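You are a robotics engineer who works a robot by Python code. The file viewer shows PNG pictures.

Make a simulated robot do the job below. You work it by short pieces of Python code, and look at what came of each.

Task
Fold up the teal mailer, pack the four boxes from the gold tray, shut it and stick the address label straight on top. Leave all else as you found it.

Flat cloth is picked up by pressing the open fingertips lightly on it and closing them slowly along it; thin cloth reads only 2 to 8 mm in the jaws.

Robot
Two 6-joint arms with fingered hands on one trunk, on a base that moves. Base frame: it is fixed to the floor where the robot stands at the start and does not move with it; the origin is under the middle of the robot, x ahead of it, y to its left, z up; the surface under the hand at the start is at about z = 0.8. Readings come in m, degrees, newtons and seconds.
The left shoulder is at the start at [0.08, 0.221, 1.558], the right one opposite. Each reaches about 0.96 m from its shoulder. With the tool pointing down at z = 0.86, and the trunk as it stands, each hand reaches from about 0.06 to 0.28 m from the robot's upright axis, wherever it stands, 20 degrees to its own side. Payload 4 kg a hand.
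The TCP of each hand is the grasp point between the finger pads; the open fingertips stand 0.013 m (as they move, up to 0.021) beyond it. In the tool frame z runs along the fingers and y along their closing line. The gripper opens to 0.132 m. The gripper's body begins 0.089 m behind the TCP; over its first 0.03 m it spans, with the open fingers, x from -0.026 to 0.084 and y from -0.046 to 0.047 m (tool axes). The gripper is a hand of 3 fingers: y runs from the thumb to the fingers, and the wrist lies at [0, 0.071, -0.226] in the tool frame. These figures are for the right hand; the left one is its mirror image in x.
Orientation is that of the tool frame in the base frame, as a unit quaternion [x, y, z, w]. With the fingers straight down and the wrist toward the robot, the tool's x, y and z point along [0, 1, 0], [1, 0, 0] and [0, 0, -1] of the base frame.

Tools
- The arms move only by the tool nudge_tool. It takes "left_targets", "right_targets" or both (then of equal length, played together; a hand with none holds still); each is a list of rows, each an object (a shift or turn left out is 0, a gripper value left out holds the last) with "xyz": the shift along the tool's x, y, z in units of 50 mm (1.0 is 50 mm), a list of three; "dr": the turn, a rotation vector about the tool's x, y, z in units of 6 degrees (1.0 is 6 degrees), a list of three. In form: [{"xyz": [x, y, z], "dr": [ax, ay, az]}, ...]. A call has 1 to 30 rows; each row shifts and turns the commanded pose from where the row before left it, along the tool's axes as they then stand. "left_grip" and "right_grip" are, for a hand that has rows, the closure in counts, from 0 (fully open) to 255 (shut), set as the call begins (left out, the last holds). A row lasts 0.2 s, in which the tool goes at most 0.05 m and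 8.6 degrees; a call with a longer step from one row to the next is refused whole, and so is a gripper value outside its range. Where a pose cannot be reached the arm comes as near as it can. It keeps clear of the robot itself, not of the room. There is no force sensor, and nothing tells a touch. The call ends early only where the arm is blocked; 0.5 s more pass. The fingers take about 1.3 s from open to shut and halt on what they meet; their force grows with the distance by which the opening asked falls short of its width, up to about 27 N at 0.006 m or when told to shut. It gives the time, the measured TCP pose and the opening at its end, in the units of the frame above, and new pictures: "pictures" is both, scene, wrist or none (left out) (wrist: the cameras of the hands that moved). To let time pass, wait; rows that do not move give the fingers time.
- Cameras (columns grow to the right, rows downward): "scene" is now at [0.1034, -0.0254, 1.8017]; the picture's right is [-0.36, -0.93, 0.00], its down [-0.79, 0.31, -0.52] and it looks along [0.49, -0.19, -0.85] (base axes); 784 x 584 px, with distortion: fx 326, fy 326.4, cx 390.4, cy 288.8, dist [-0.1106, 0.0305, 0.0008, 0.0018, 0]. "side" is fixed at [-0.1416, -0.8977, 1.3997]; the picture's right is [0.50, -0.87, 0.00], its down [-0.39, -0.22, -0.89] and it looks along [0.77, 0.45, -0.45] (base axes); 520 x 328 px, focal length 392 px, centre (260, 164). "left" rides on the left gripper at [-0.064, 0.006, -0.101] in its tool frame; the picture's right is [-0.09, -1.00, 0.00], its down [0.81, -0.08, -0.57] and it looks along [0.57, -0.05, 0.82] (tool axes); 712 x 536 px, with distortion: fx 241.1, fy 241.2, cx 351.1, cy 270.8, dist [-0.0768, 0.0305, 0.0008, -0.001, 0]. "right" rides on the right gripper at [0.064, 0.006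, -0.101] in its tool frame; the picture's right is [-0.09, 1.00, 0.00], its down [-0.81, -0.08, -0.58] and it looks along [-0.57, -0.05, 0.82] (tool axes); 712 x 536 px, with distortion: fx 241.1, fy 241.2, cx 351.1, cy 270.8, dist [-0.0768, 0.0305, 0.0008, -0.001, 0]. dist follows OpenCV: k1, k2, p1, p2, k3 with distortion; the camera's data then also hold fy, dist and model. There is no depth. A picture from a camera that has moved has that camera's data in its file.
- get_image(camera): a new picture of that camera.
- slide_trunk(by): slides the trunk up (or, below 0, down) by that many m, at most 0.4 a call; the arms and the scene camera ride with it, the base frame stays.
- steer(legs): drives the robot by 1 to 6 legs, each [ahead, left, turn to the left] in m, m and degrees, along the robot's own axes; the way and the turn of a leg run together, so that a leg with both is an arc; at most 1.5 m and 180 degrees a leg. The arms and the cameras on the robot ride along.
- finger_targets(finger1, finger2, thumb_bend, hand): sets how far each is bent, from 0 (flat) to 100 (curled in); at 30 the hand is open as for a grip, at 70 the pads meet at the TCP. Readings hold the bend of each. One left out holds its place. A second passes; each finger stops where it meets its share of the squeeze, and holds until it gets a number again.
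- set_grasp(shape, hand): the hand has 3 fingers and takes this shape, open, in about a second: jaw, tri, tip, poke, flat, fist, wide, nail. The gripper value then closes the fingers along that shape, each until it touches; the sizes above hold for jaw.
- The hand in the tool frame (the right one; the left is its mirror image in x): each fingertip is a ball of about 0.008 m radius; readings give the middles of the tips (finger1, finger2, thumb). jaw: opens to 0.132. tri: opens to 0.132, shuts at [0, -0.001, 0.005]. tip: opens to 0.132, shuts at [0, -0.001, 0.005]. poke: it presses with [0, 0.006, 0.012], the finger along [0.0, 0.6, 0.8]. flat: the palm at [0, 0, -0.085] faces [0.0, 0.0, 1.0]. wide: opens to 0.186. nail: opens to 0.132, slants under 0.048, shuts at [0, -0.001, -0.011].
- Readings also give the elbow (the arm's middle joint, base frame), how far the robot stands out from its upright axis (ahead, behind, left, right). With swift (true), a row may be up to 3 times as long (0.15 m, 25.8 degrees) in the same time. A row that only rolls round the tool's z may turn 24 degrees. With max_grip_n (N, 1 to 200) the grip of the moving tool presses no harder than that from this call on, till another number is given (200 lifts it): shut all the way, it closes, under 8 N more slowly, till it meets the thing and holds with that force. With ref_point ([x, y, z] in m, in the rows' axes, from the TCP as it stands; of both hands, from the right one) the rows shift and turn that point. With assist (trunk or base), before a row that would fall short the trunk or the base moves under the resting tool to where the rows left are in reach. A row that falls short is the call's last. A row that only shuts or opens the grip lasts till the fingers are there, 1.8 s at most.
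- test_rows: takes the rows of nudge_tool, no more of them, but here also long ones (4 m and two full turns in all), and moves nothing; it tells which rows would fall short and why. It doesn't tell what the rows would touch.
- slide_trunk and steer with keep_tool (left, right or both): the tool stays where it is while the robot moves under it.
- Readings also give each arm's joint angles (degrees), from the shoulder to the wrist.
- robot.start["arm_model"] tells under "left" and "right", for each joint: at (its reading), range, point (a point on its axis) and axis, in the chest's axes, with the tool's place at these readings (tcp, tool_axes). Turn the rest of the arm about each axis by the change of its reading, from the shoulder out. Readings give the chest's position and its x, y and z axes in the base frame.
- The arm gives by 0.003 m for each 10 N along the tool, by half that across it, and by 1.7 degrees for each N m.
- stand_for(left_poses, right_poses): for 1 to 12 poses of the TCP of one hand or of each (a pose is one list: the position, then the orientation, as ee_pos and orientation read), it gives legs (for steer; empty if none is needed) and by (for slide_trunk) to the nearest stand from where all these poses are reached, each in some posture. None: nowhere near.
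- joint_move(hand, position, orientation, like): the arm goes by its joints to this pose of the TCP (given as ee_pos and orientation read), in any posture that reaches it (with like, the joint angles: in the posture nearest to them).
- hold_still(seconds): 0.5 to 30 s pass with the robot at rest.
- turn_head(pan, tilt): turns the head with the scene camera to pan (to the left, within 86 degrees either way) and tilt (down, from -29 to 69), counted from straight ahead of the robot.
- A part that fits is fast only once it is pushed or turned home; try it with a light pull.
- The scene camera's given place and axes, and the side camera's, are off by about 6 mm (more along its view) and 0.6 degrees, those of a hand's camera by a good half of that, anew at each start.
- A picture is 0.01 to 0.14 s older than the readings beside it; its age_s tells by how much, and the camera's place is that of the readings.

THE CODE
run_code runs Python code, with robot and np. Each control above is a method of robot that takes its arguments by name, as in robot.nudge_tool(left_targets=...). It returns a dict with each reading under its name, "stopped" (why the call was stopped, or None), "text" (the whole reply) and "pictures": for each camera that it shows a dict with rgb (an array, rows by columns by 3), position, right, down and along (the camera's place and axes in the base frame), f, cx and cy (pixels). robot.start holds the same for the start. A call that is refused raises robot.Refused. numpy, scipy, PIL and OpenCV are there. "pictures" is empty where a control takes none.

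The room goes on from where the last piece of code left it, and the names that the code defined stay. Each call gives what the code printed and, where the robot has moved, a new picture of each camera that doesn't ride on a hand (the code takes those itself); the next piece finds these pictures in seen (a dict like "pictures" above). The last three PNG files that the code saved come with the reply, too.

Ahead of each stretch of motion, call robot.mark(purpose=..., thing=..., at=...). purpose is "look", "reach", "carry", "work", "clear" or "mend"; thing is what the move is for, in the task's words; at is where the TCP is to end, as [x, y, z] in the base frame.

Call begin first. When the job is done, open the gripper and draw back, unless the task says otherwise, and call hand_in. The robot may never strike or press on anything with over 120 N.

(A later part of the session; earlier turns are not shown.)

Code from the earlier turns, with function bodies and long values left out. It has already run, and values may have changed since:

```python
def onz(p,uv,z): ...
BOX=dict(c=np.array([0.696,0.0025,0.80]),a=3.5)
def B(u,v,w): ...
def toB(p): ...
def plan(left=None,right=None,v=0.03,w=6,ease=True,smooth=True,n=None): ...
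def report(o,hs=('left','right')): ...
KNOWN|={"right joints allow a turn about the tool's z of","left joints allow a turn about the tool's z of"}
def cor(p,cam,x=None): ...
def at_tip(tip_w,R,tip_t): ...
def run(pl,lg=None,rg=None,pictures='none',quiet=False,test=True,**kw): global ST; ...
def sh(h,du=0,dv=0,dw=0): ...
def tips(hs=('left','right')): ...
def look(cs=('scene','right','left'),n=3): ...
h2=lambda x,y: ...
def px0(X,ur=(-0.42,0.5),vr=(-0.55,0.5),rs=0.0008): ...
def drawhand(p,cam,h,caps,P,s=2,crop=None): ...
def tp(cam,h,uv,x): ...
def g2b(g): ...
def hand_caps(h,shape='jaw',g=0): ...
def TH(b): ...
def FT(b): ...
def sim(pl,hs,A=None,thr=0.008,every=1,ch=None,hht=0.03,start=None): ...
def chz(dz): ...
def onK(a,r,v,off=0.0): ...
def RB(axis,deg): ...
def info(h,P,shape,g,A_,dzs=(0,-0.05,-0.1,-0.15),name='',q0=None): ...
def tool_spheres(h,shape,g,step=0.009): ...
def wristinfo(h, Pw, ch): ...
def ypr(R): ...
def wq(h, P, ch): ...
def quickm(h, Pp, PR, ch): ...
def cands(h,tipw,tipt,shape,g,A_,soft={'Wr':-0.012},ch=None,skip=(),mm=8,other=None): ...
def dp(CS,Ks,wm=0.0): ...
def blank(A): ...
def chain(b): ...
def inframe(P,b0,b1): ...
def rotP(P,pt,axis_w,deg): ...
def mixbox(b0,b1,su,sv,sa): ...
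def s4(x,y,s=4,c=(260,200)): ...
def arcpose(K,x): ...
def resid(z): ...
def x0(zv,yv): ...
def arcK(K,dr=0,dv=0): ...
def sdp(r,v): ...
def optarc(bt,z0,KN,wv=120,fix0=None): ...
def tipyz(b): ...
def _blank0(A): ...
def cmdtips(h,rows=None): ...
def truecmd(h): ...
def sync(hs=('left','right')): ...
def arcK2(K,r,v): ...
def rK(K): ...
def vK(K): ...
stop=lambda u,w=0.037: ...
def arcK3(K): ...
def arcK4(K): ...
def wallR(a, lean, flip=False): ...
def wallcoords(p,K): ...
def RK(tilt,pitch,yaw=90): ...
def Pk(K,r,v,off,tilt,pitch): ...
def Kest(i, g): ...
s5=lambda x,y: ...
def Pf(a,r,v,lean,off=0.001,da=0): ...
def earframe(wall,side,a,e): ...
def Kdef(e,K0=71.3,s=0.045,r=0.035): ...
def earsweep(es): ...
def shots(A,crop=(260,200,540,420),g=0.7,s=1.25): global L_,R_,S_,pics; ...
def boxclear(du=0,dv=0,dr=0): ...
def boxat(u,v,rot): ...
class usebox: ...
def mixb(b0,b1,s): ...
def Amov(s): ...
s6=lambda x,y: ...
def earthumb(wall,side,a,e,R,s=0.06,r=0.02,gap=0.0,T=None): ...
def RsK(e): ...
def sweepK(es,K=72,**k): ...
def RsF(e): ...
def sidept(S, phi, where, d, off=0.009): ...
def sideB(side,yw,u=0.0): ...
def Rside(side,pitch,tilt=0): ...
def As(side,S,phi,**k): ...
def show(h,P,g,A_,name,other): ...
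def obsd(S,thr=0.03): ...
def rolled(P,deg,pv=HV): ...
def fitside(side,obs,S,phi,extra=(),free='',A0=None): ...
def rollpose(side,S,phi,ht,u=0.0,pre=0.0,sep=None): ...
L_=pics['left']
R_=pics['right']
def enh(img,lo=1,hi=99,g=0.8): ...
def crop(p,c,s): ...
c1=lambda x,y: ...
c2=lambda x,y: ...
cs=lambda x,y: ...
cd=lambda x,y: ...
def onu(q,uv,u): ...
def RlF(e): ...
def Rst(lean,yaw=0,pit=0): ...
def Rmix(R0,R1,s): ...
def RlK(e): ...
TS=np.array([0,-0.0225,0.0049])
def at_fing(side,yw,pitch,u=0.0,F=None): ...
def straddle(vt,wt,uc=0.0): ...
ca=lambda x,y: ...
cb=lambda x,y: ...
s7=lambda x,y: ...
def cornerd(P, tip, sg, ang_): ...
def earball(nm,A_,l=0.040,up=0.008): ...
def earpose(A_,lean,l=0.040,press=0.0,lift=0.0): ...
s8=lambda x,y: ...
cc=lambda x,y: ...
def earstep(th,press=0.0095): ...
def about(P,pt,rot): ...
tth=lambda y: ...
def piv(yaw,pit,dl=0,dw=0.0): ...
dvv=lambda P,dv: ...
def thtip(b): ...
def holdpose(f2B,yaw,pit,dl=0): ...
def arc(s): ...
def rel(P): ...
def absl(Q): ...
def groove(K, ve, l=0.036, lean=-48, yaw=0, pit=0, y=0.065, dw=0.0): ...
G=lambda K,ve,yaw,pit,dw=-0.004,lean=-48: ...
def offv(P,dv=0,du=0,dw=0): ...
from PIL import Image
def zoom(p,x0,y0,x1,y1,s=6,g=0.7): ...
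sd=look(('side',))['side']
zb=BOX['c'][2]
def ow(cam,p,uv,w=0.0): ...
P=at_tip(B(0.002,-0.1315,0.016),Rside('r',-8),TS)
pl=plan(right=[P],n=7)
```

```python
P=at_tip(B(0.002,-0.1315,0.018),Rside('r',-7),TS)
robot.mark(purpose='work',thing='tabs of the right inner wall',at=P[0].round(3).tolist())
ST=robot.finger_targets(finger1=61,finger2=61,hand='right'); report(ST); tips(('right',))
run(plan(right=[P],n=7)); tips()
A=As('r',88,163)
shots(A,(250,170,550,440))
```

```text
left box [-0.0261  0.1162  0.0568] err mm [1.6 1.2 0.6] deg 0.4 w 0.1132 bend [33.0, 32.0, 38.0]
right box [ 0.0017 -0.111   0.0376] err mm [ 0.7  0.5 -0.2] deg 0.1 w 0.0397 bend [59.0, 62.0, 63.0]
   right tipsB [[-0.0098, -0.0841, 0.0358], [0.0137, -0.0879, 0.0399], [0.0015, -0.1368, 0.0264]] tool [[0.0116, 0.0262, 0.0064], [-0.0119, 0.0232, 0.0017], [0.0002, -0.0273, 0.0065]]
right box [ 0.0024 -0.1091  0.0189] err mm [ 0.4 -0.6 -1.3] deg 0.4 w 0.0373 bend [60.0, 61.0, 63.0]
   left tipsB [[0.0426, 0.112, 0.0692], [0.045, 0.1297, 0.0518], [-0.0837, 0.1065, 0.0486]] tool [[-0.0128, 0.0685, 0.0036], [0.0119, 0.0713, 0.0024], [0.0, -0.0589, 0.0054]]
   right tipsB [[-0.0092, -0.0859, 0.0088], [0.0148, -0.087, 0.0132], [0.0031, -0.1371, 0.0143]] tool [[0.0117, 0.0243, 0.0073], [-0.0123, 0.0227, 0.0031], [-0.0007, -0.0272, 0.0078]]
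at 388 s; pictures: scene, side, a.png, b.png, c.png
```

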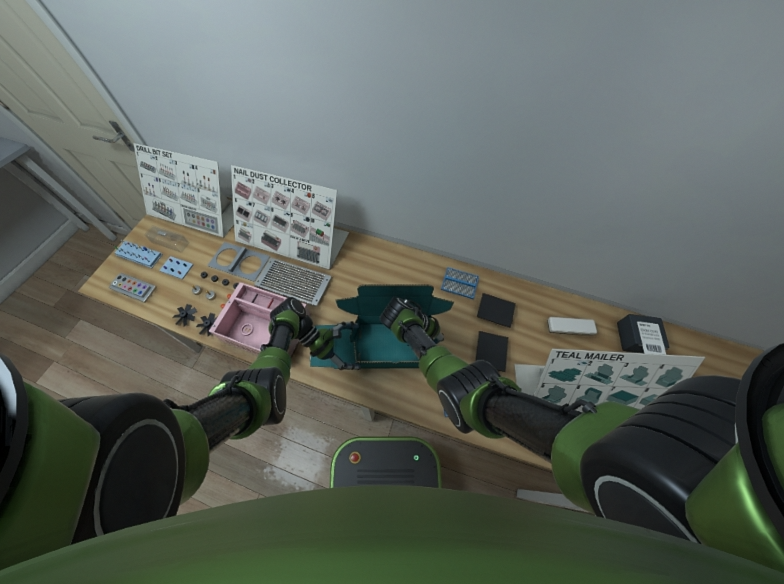

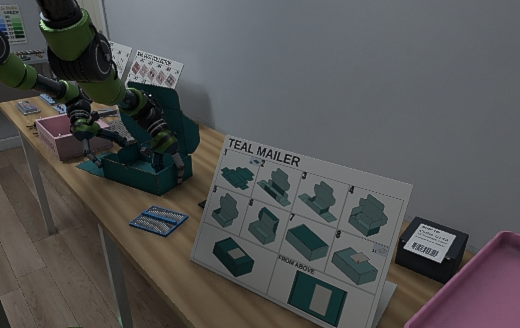

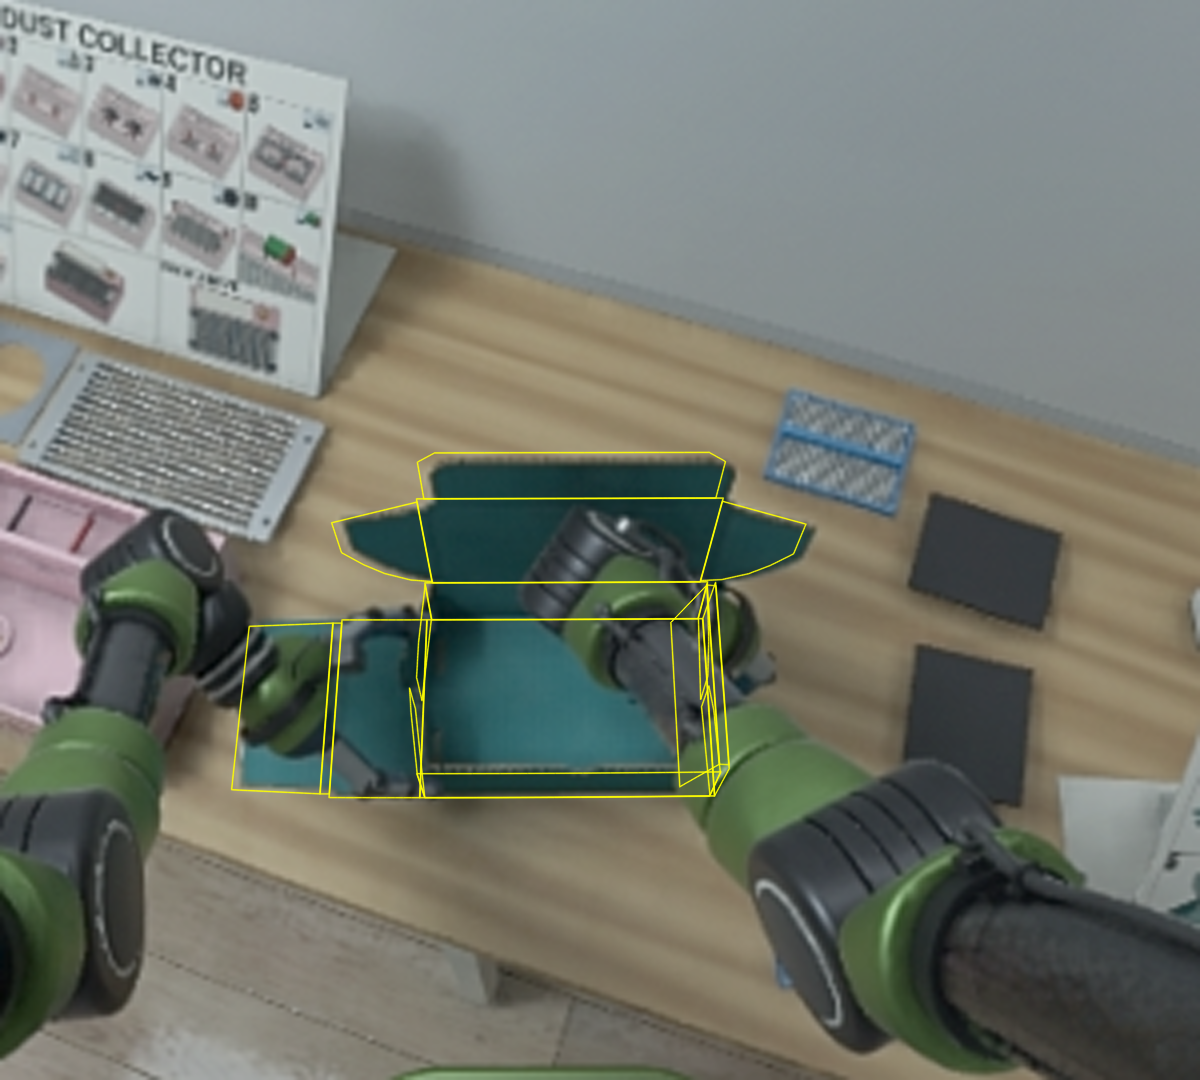

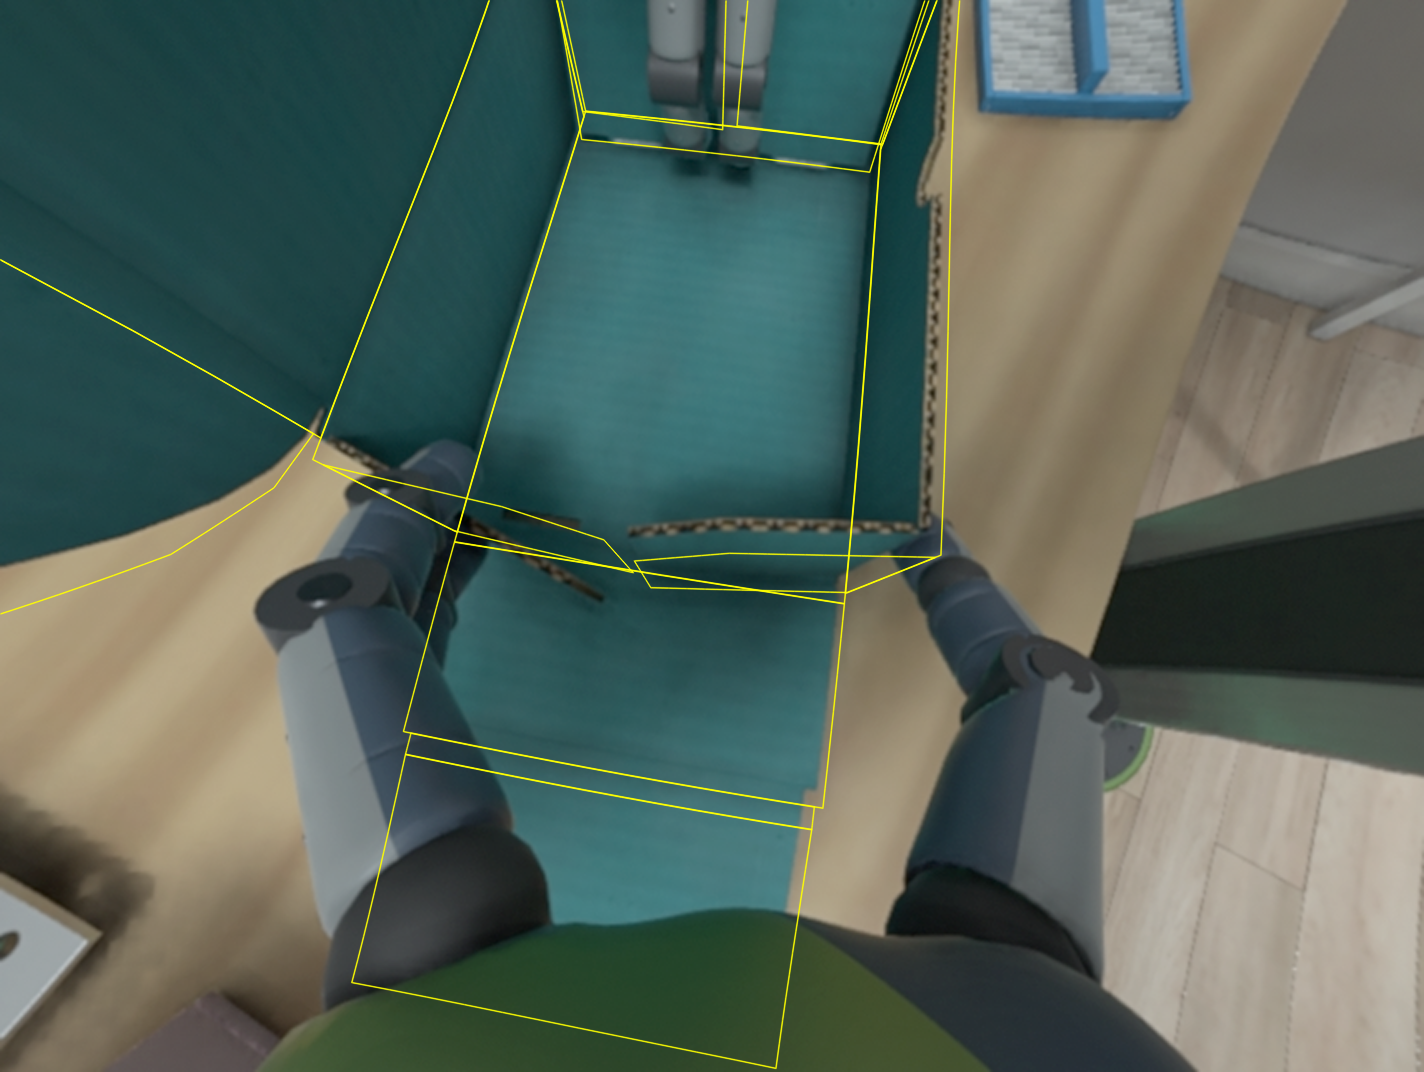

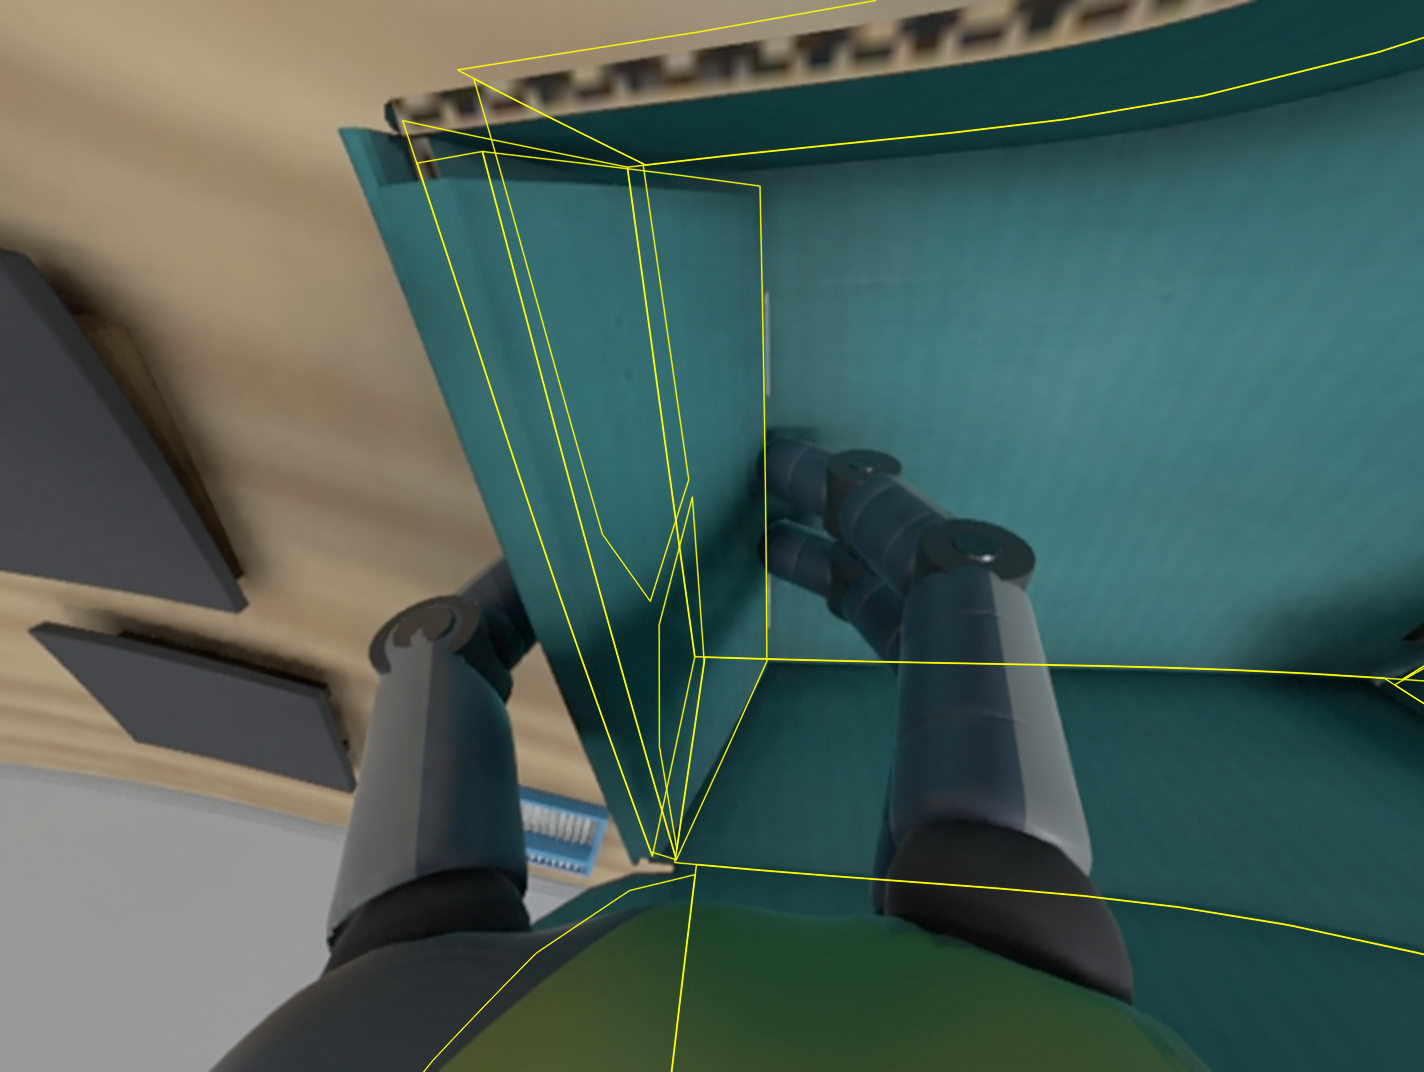

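```python
ST=robot.finger_targets(finger1=76,finger2=76,thumb_bend=68,hand='right'); report(ST); tips()
A=As('r',89,178)
shots(A,(250,170,550,440))
```

```text
left box [-0.026   0.1162  0.0566] err mm [1.7 1.2 0.4] deg 0.4 w 0.1202 bend [32.0, 33.0, 38.0]
right box [ 0.     -0.1101  0.0192] err mm [-2.  -1.6 -1. ] deg 0.3 w 0.0099 bend [66.0, 68.0, 69.0]
   left tipsB [[0.0444, 0.1138, 0.0689], [0.0443, 0.1303, 0.0509], [-0.0886, 0.1067, 0.0492]] tool [[-0.0121, 0.0704, 0.0027], [0.0123, 0.0708, 0.0027], [0.0003, -0.0637, 0.0036]]
   right tipsB [[-0.0121, -0.0955, 0.0119], [0.0114, -0.0974, 0.0144], [0.0001, -0.1175, 0.0181]] tool [[0.0121, 0.0154, 0.0055], [-0.0114, 0.0132, 0.0032], [-0.0001, -0.0072, 0.0019]]
at 390 s; pictures: scene, side, a.png, b.png, c.png
```

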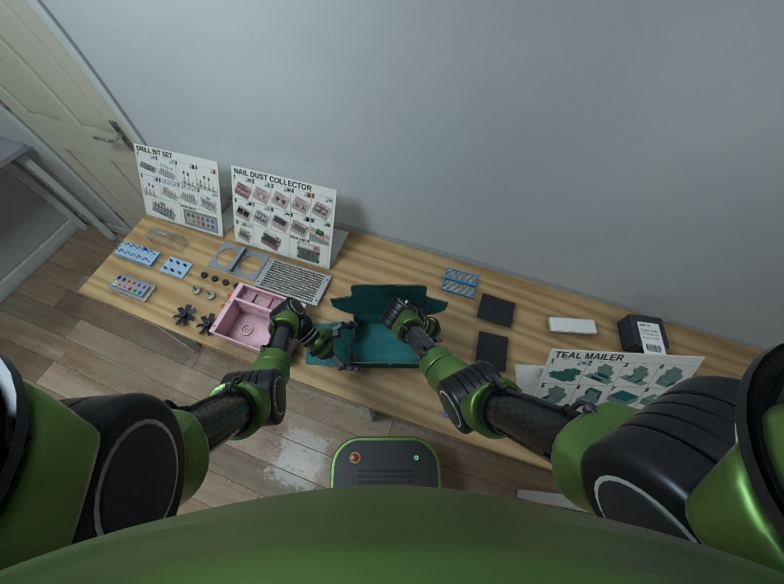

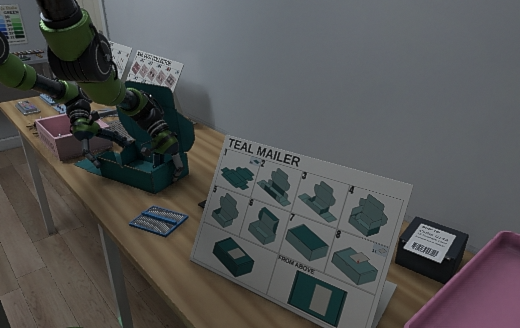

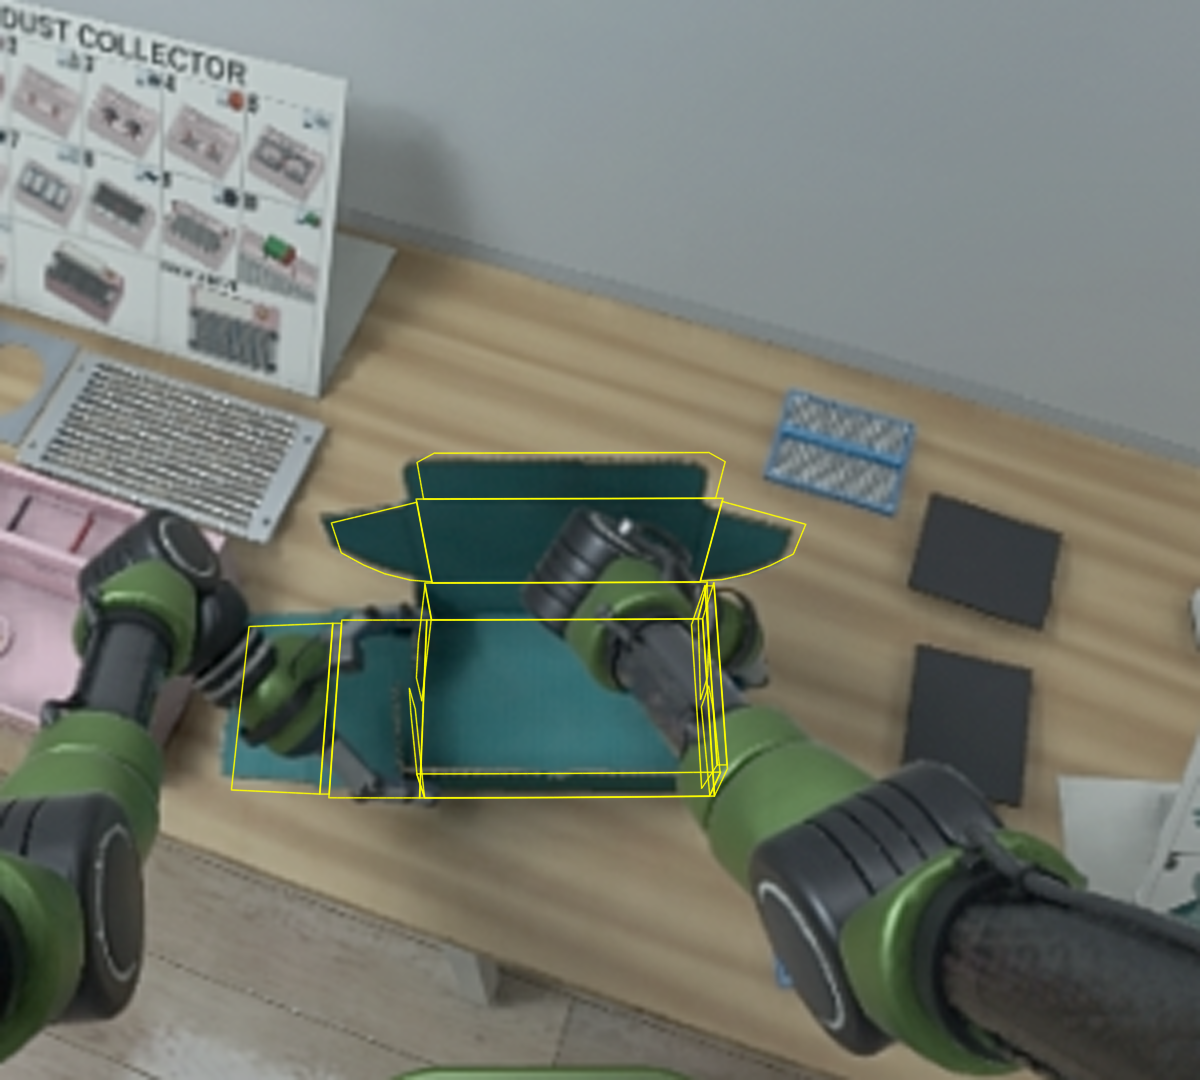

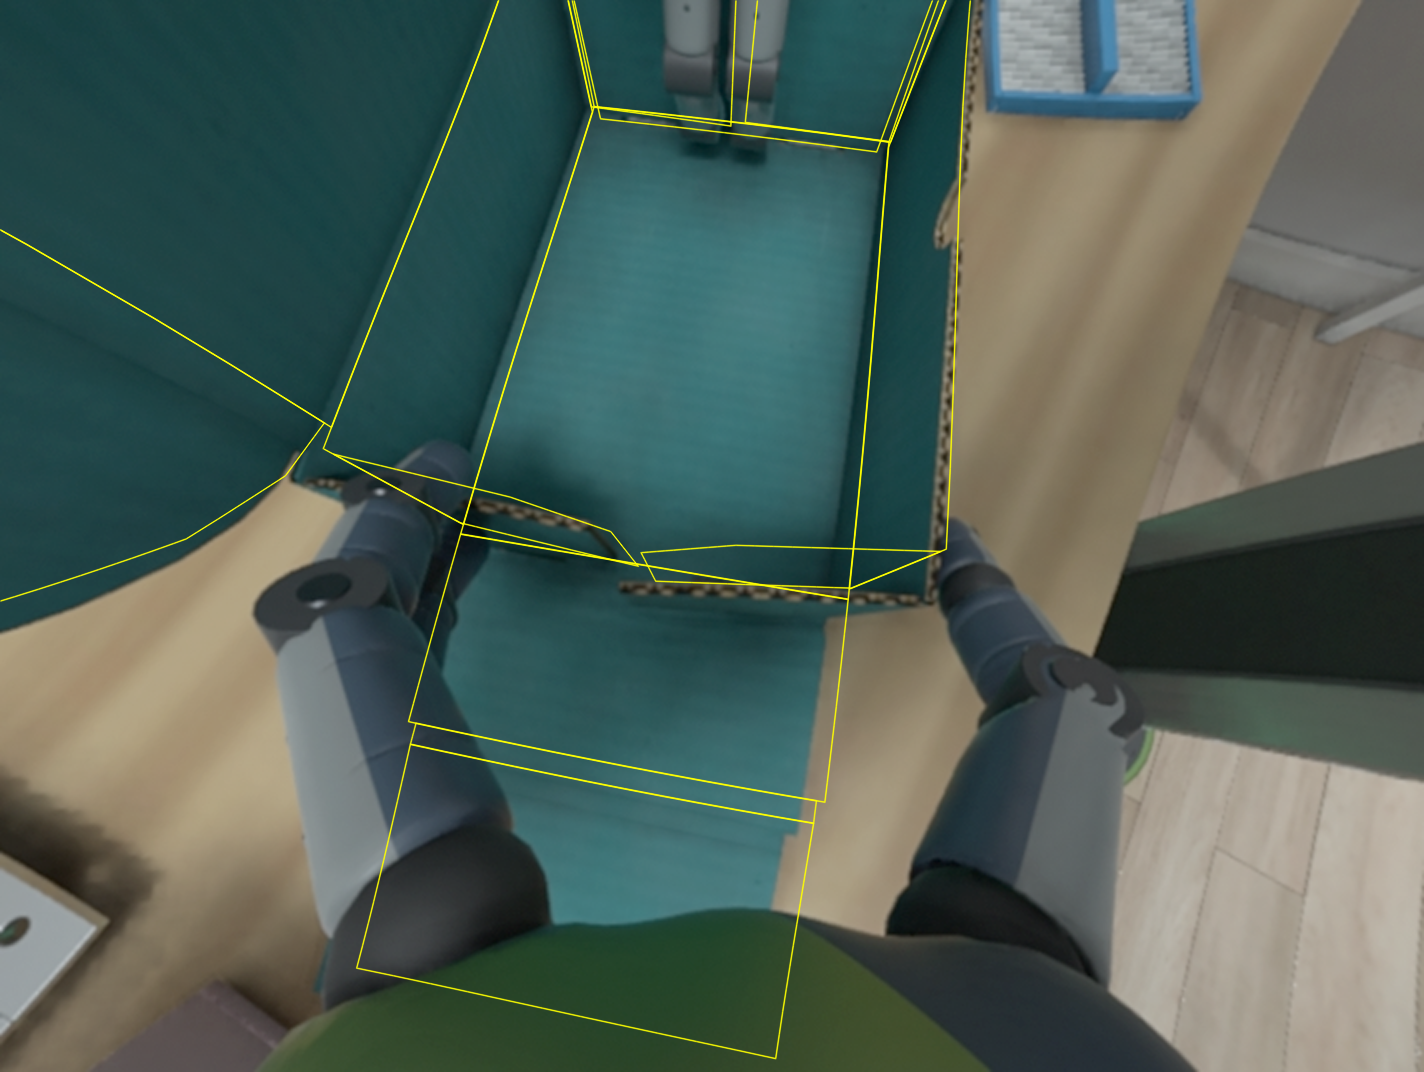

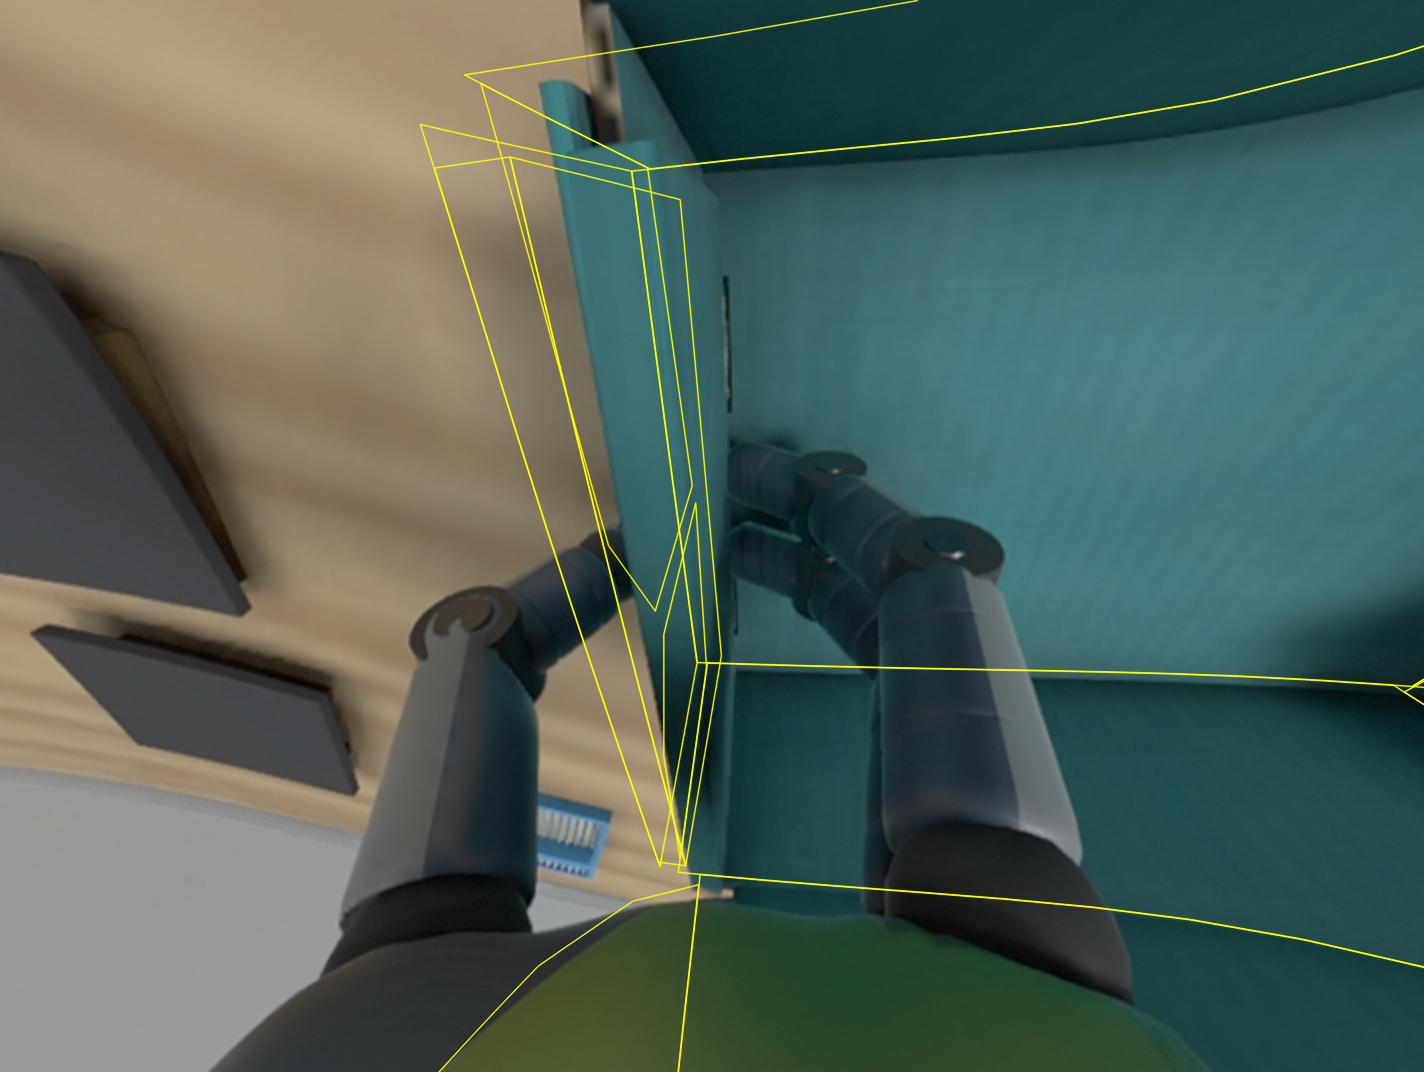

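```python
Image.fromarray(zoom(L_,260,0,500,120,7)).save('a.png')
Image.fromarray(zoom(R_,250,0,420,230,7)).save('b.png')
sd=look(('side',))['side']
Image.fromarray(zoom(sd,70,110,230,210,10,0.55)).save('c.png')
```

```text
at 390 s; pictures: a.png, b.png, c.png
```

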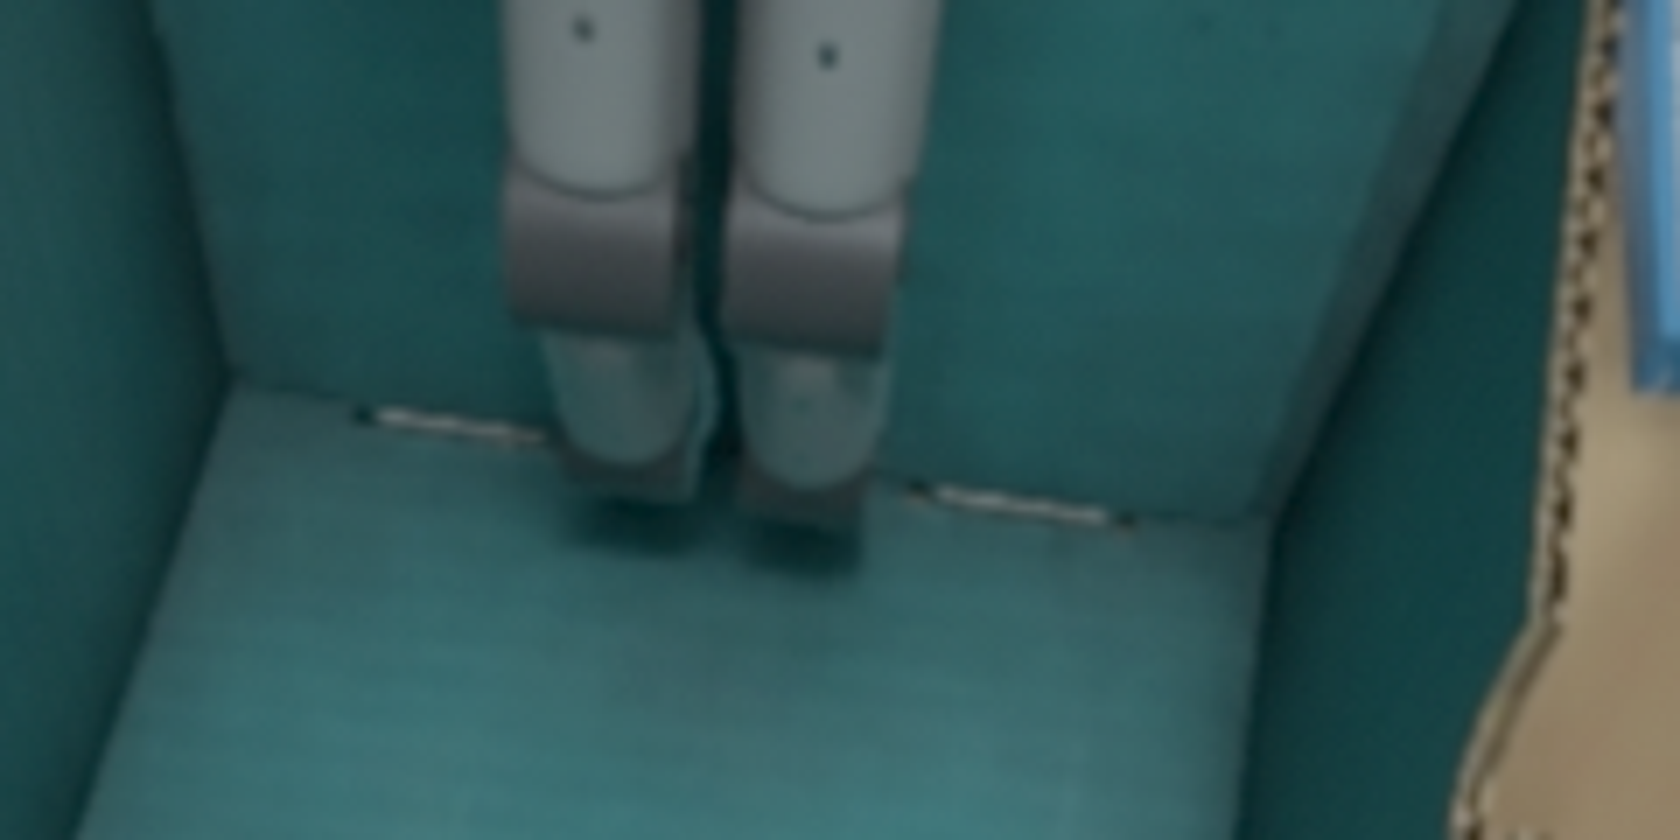

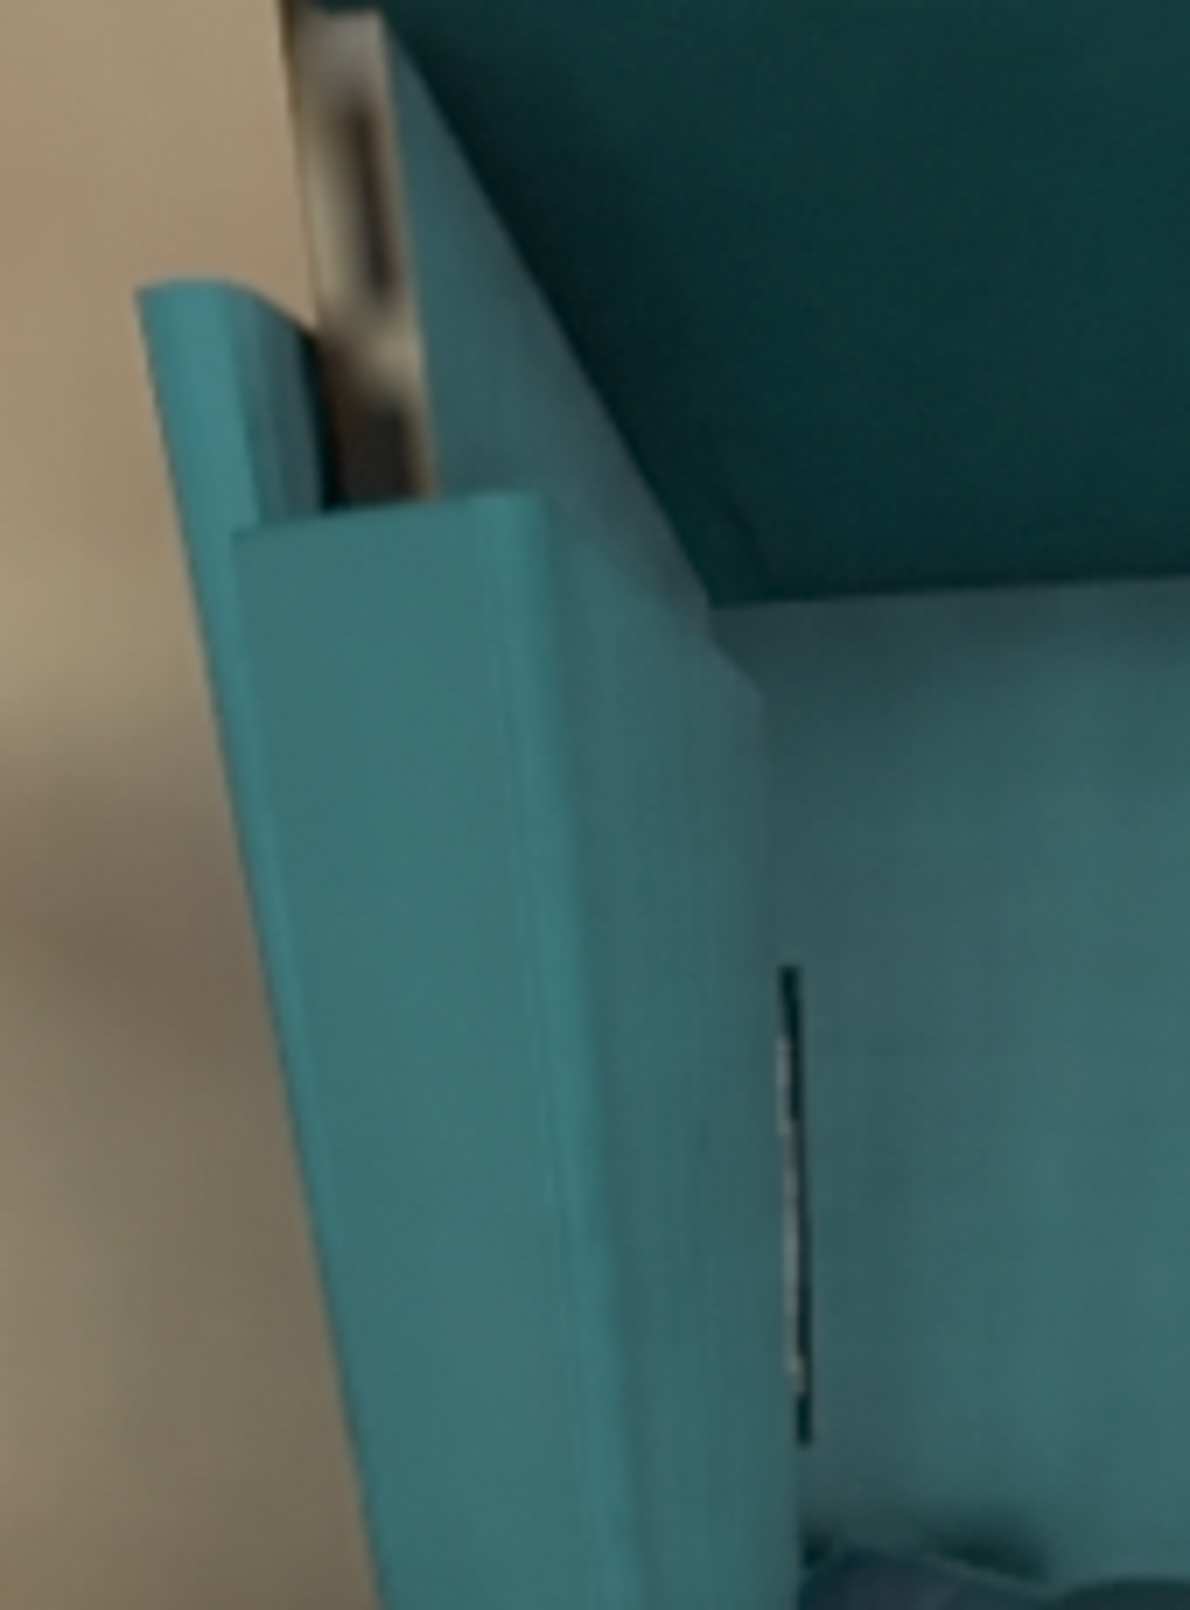

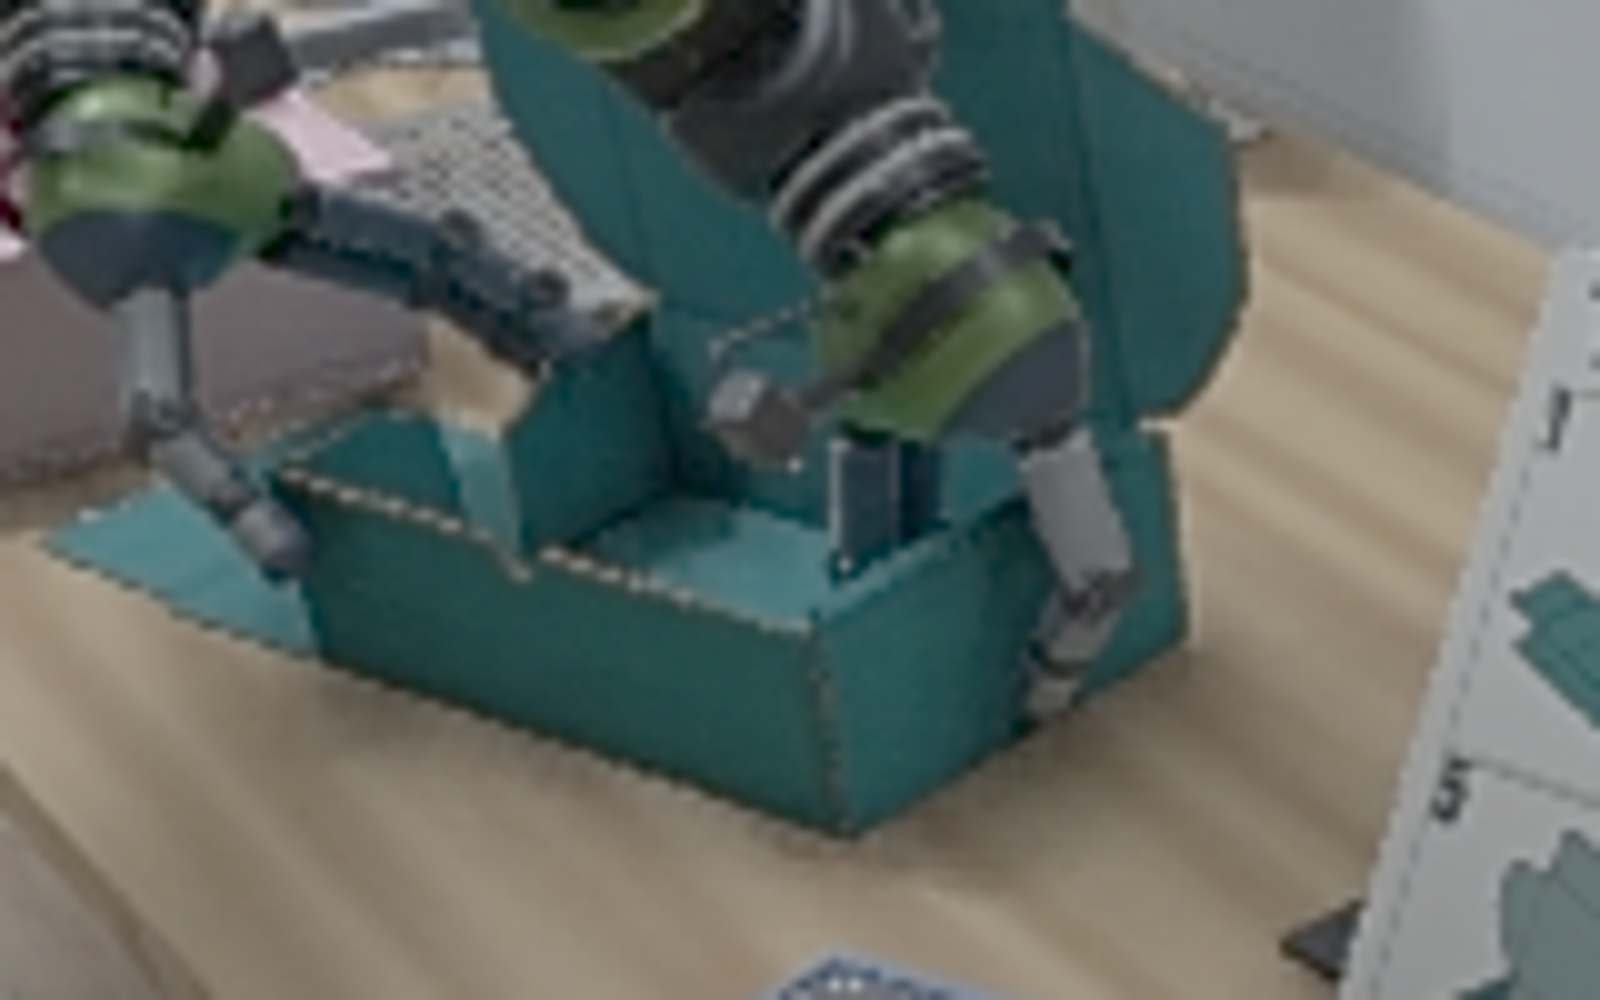

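```python
print([ln for ln in ST['text'].split('\n') if ln.split(':')[0] not in KNOWN])
L0,R0=L_,R_
P=sh('right',dw=-0.003)
robot.mark(purpose='work',thing='tabs of the right inner wall',at=P[0].round(3).tolist())
run(plan(right=[P],n=3)); tips()
pics=look(('left','right')); L_,R_=pics['left'],pics['right']
Image.fromarray(np.vstack([zoom(L0,280,40,460,95,9),zoom(L_,280,40,460,95,9)])).save('a.png')
Image.fromarray(np.hstack([zoom(R0,260,0,390,230,6),zoom(R_,260,0,390,230,6)])).save('b.png')
```

```text
[]
right box [ 0.0008 -0.1112  0.016 ] err mm [-1.2 -2.7 -1.2] deg 0.3 w 0.0093 bend [71.0, 73.0, 67.0]
   left tipsB [[0.044, 0.112, 0.0688], [0.0428, 0.1293, 0.0518], [-0.0863, 0.107, 0.049]] tool [[-0.012, 0.0687, 0.0036], [0.0123, 0.068, 0.002], [0.0009, -0.0625, 0.0037]]
   right tipsB [[-0.0108, -0.1055, 0.0126], [0.0126, -0.1056, 0.0164], [0.0015, -0.1264, 0.0127]] tool [[0.0116, 0.0061, 0.0027], [-0.0118, 0.0055, -0.0011], [-0.0006, -0.0147, 0.005]]
at 392 s; pictures: scene, side, a.png, b.png
```

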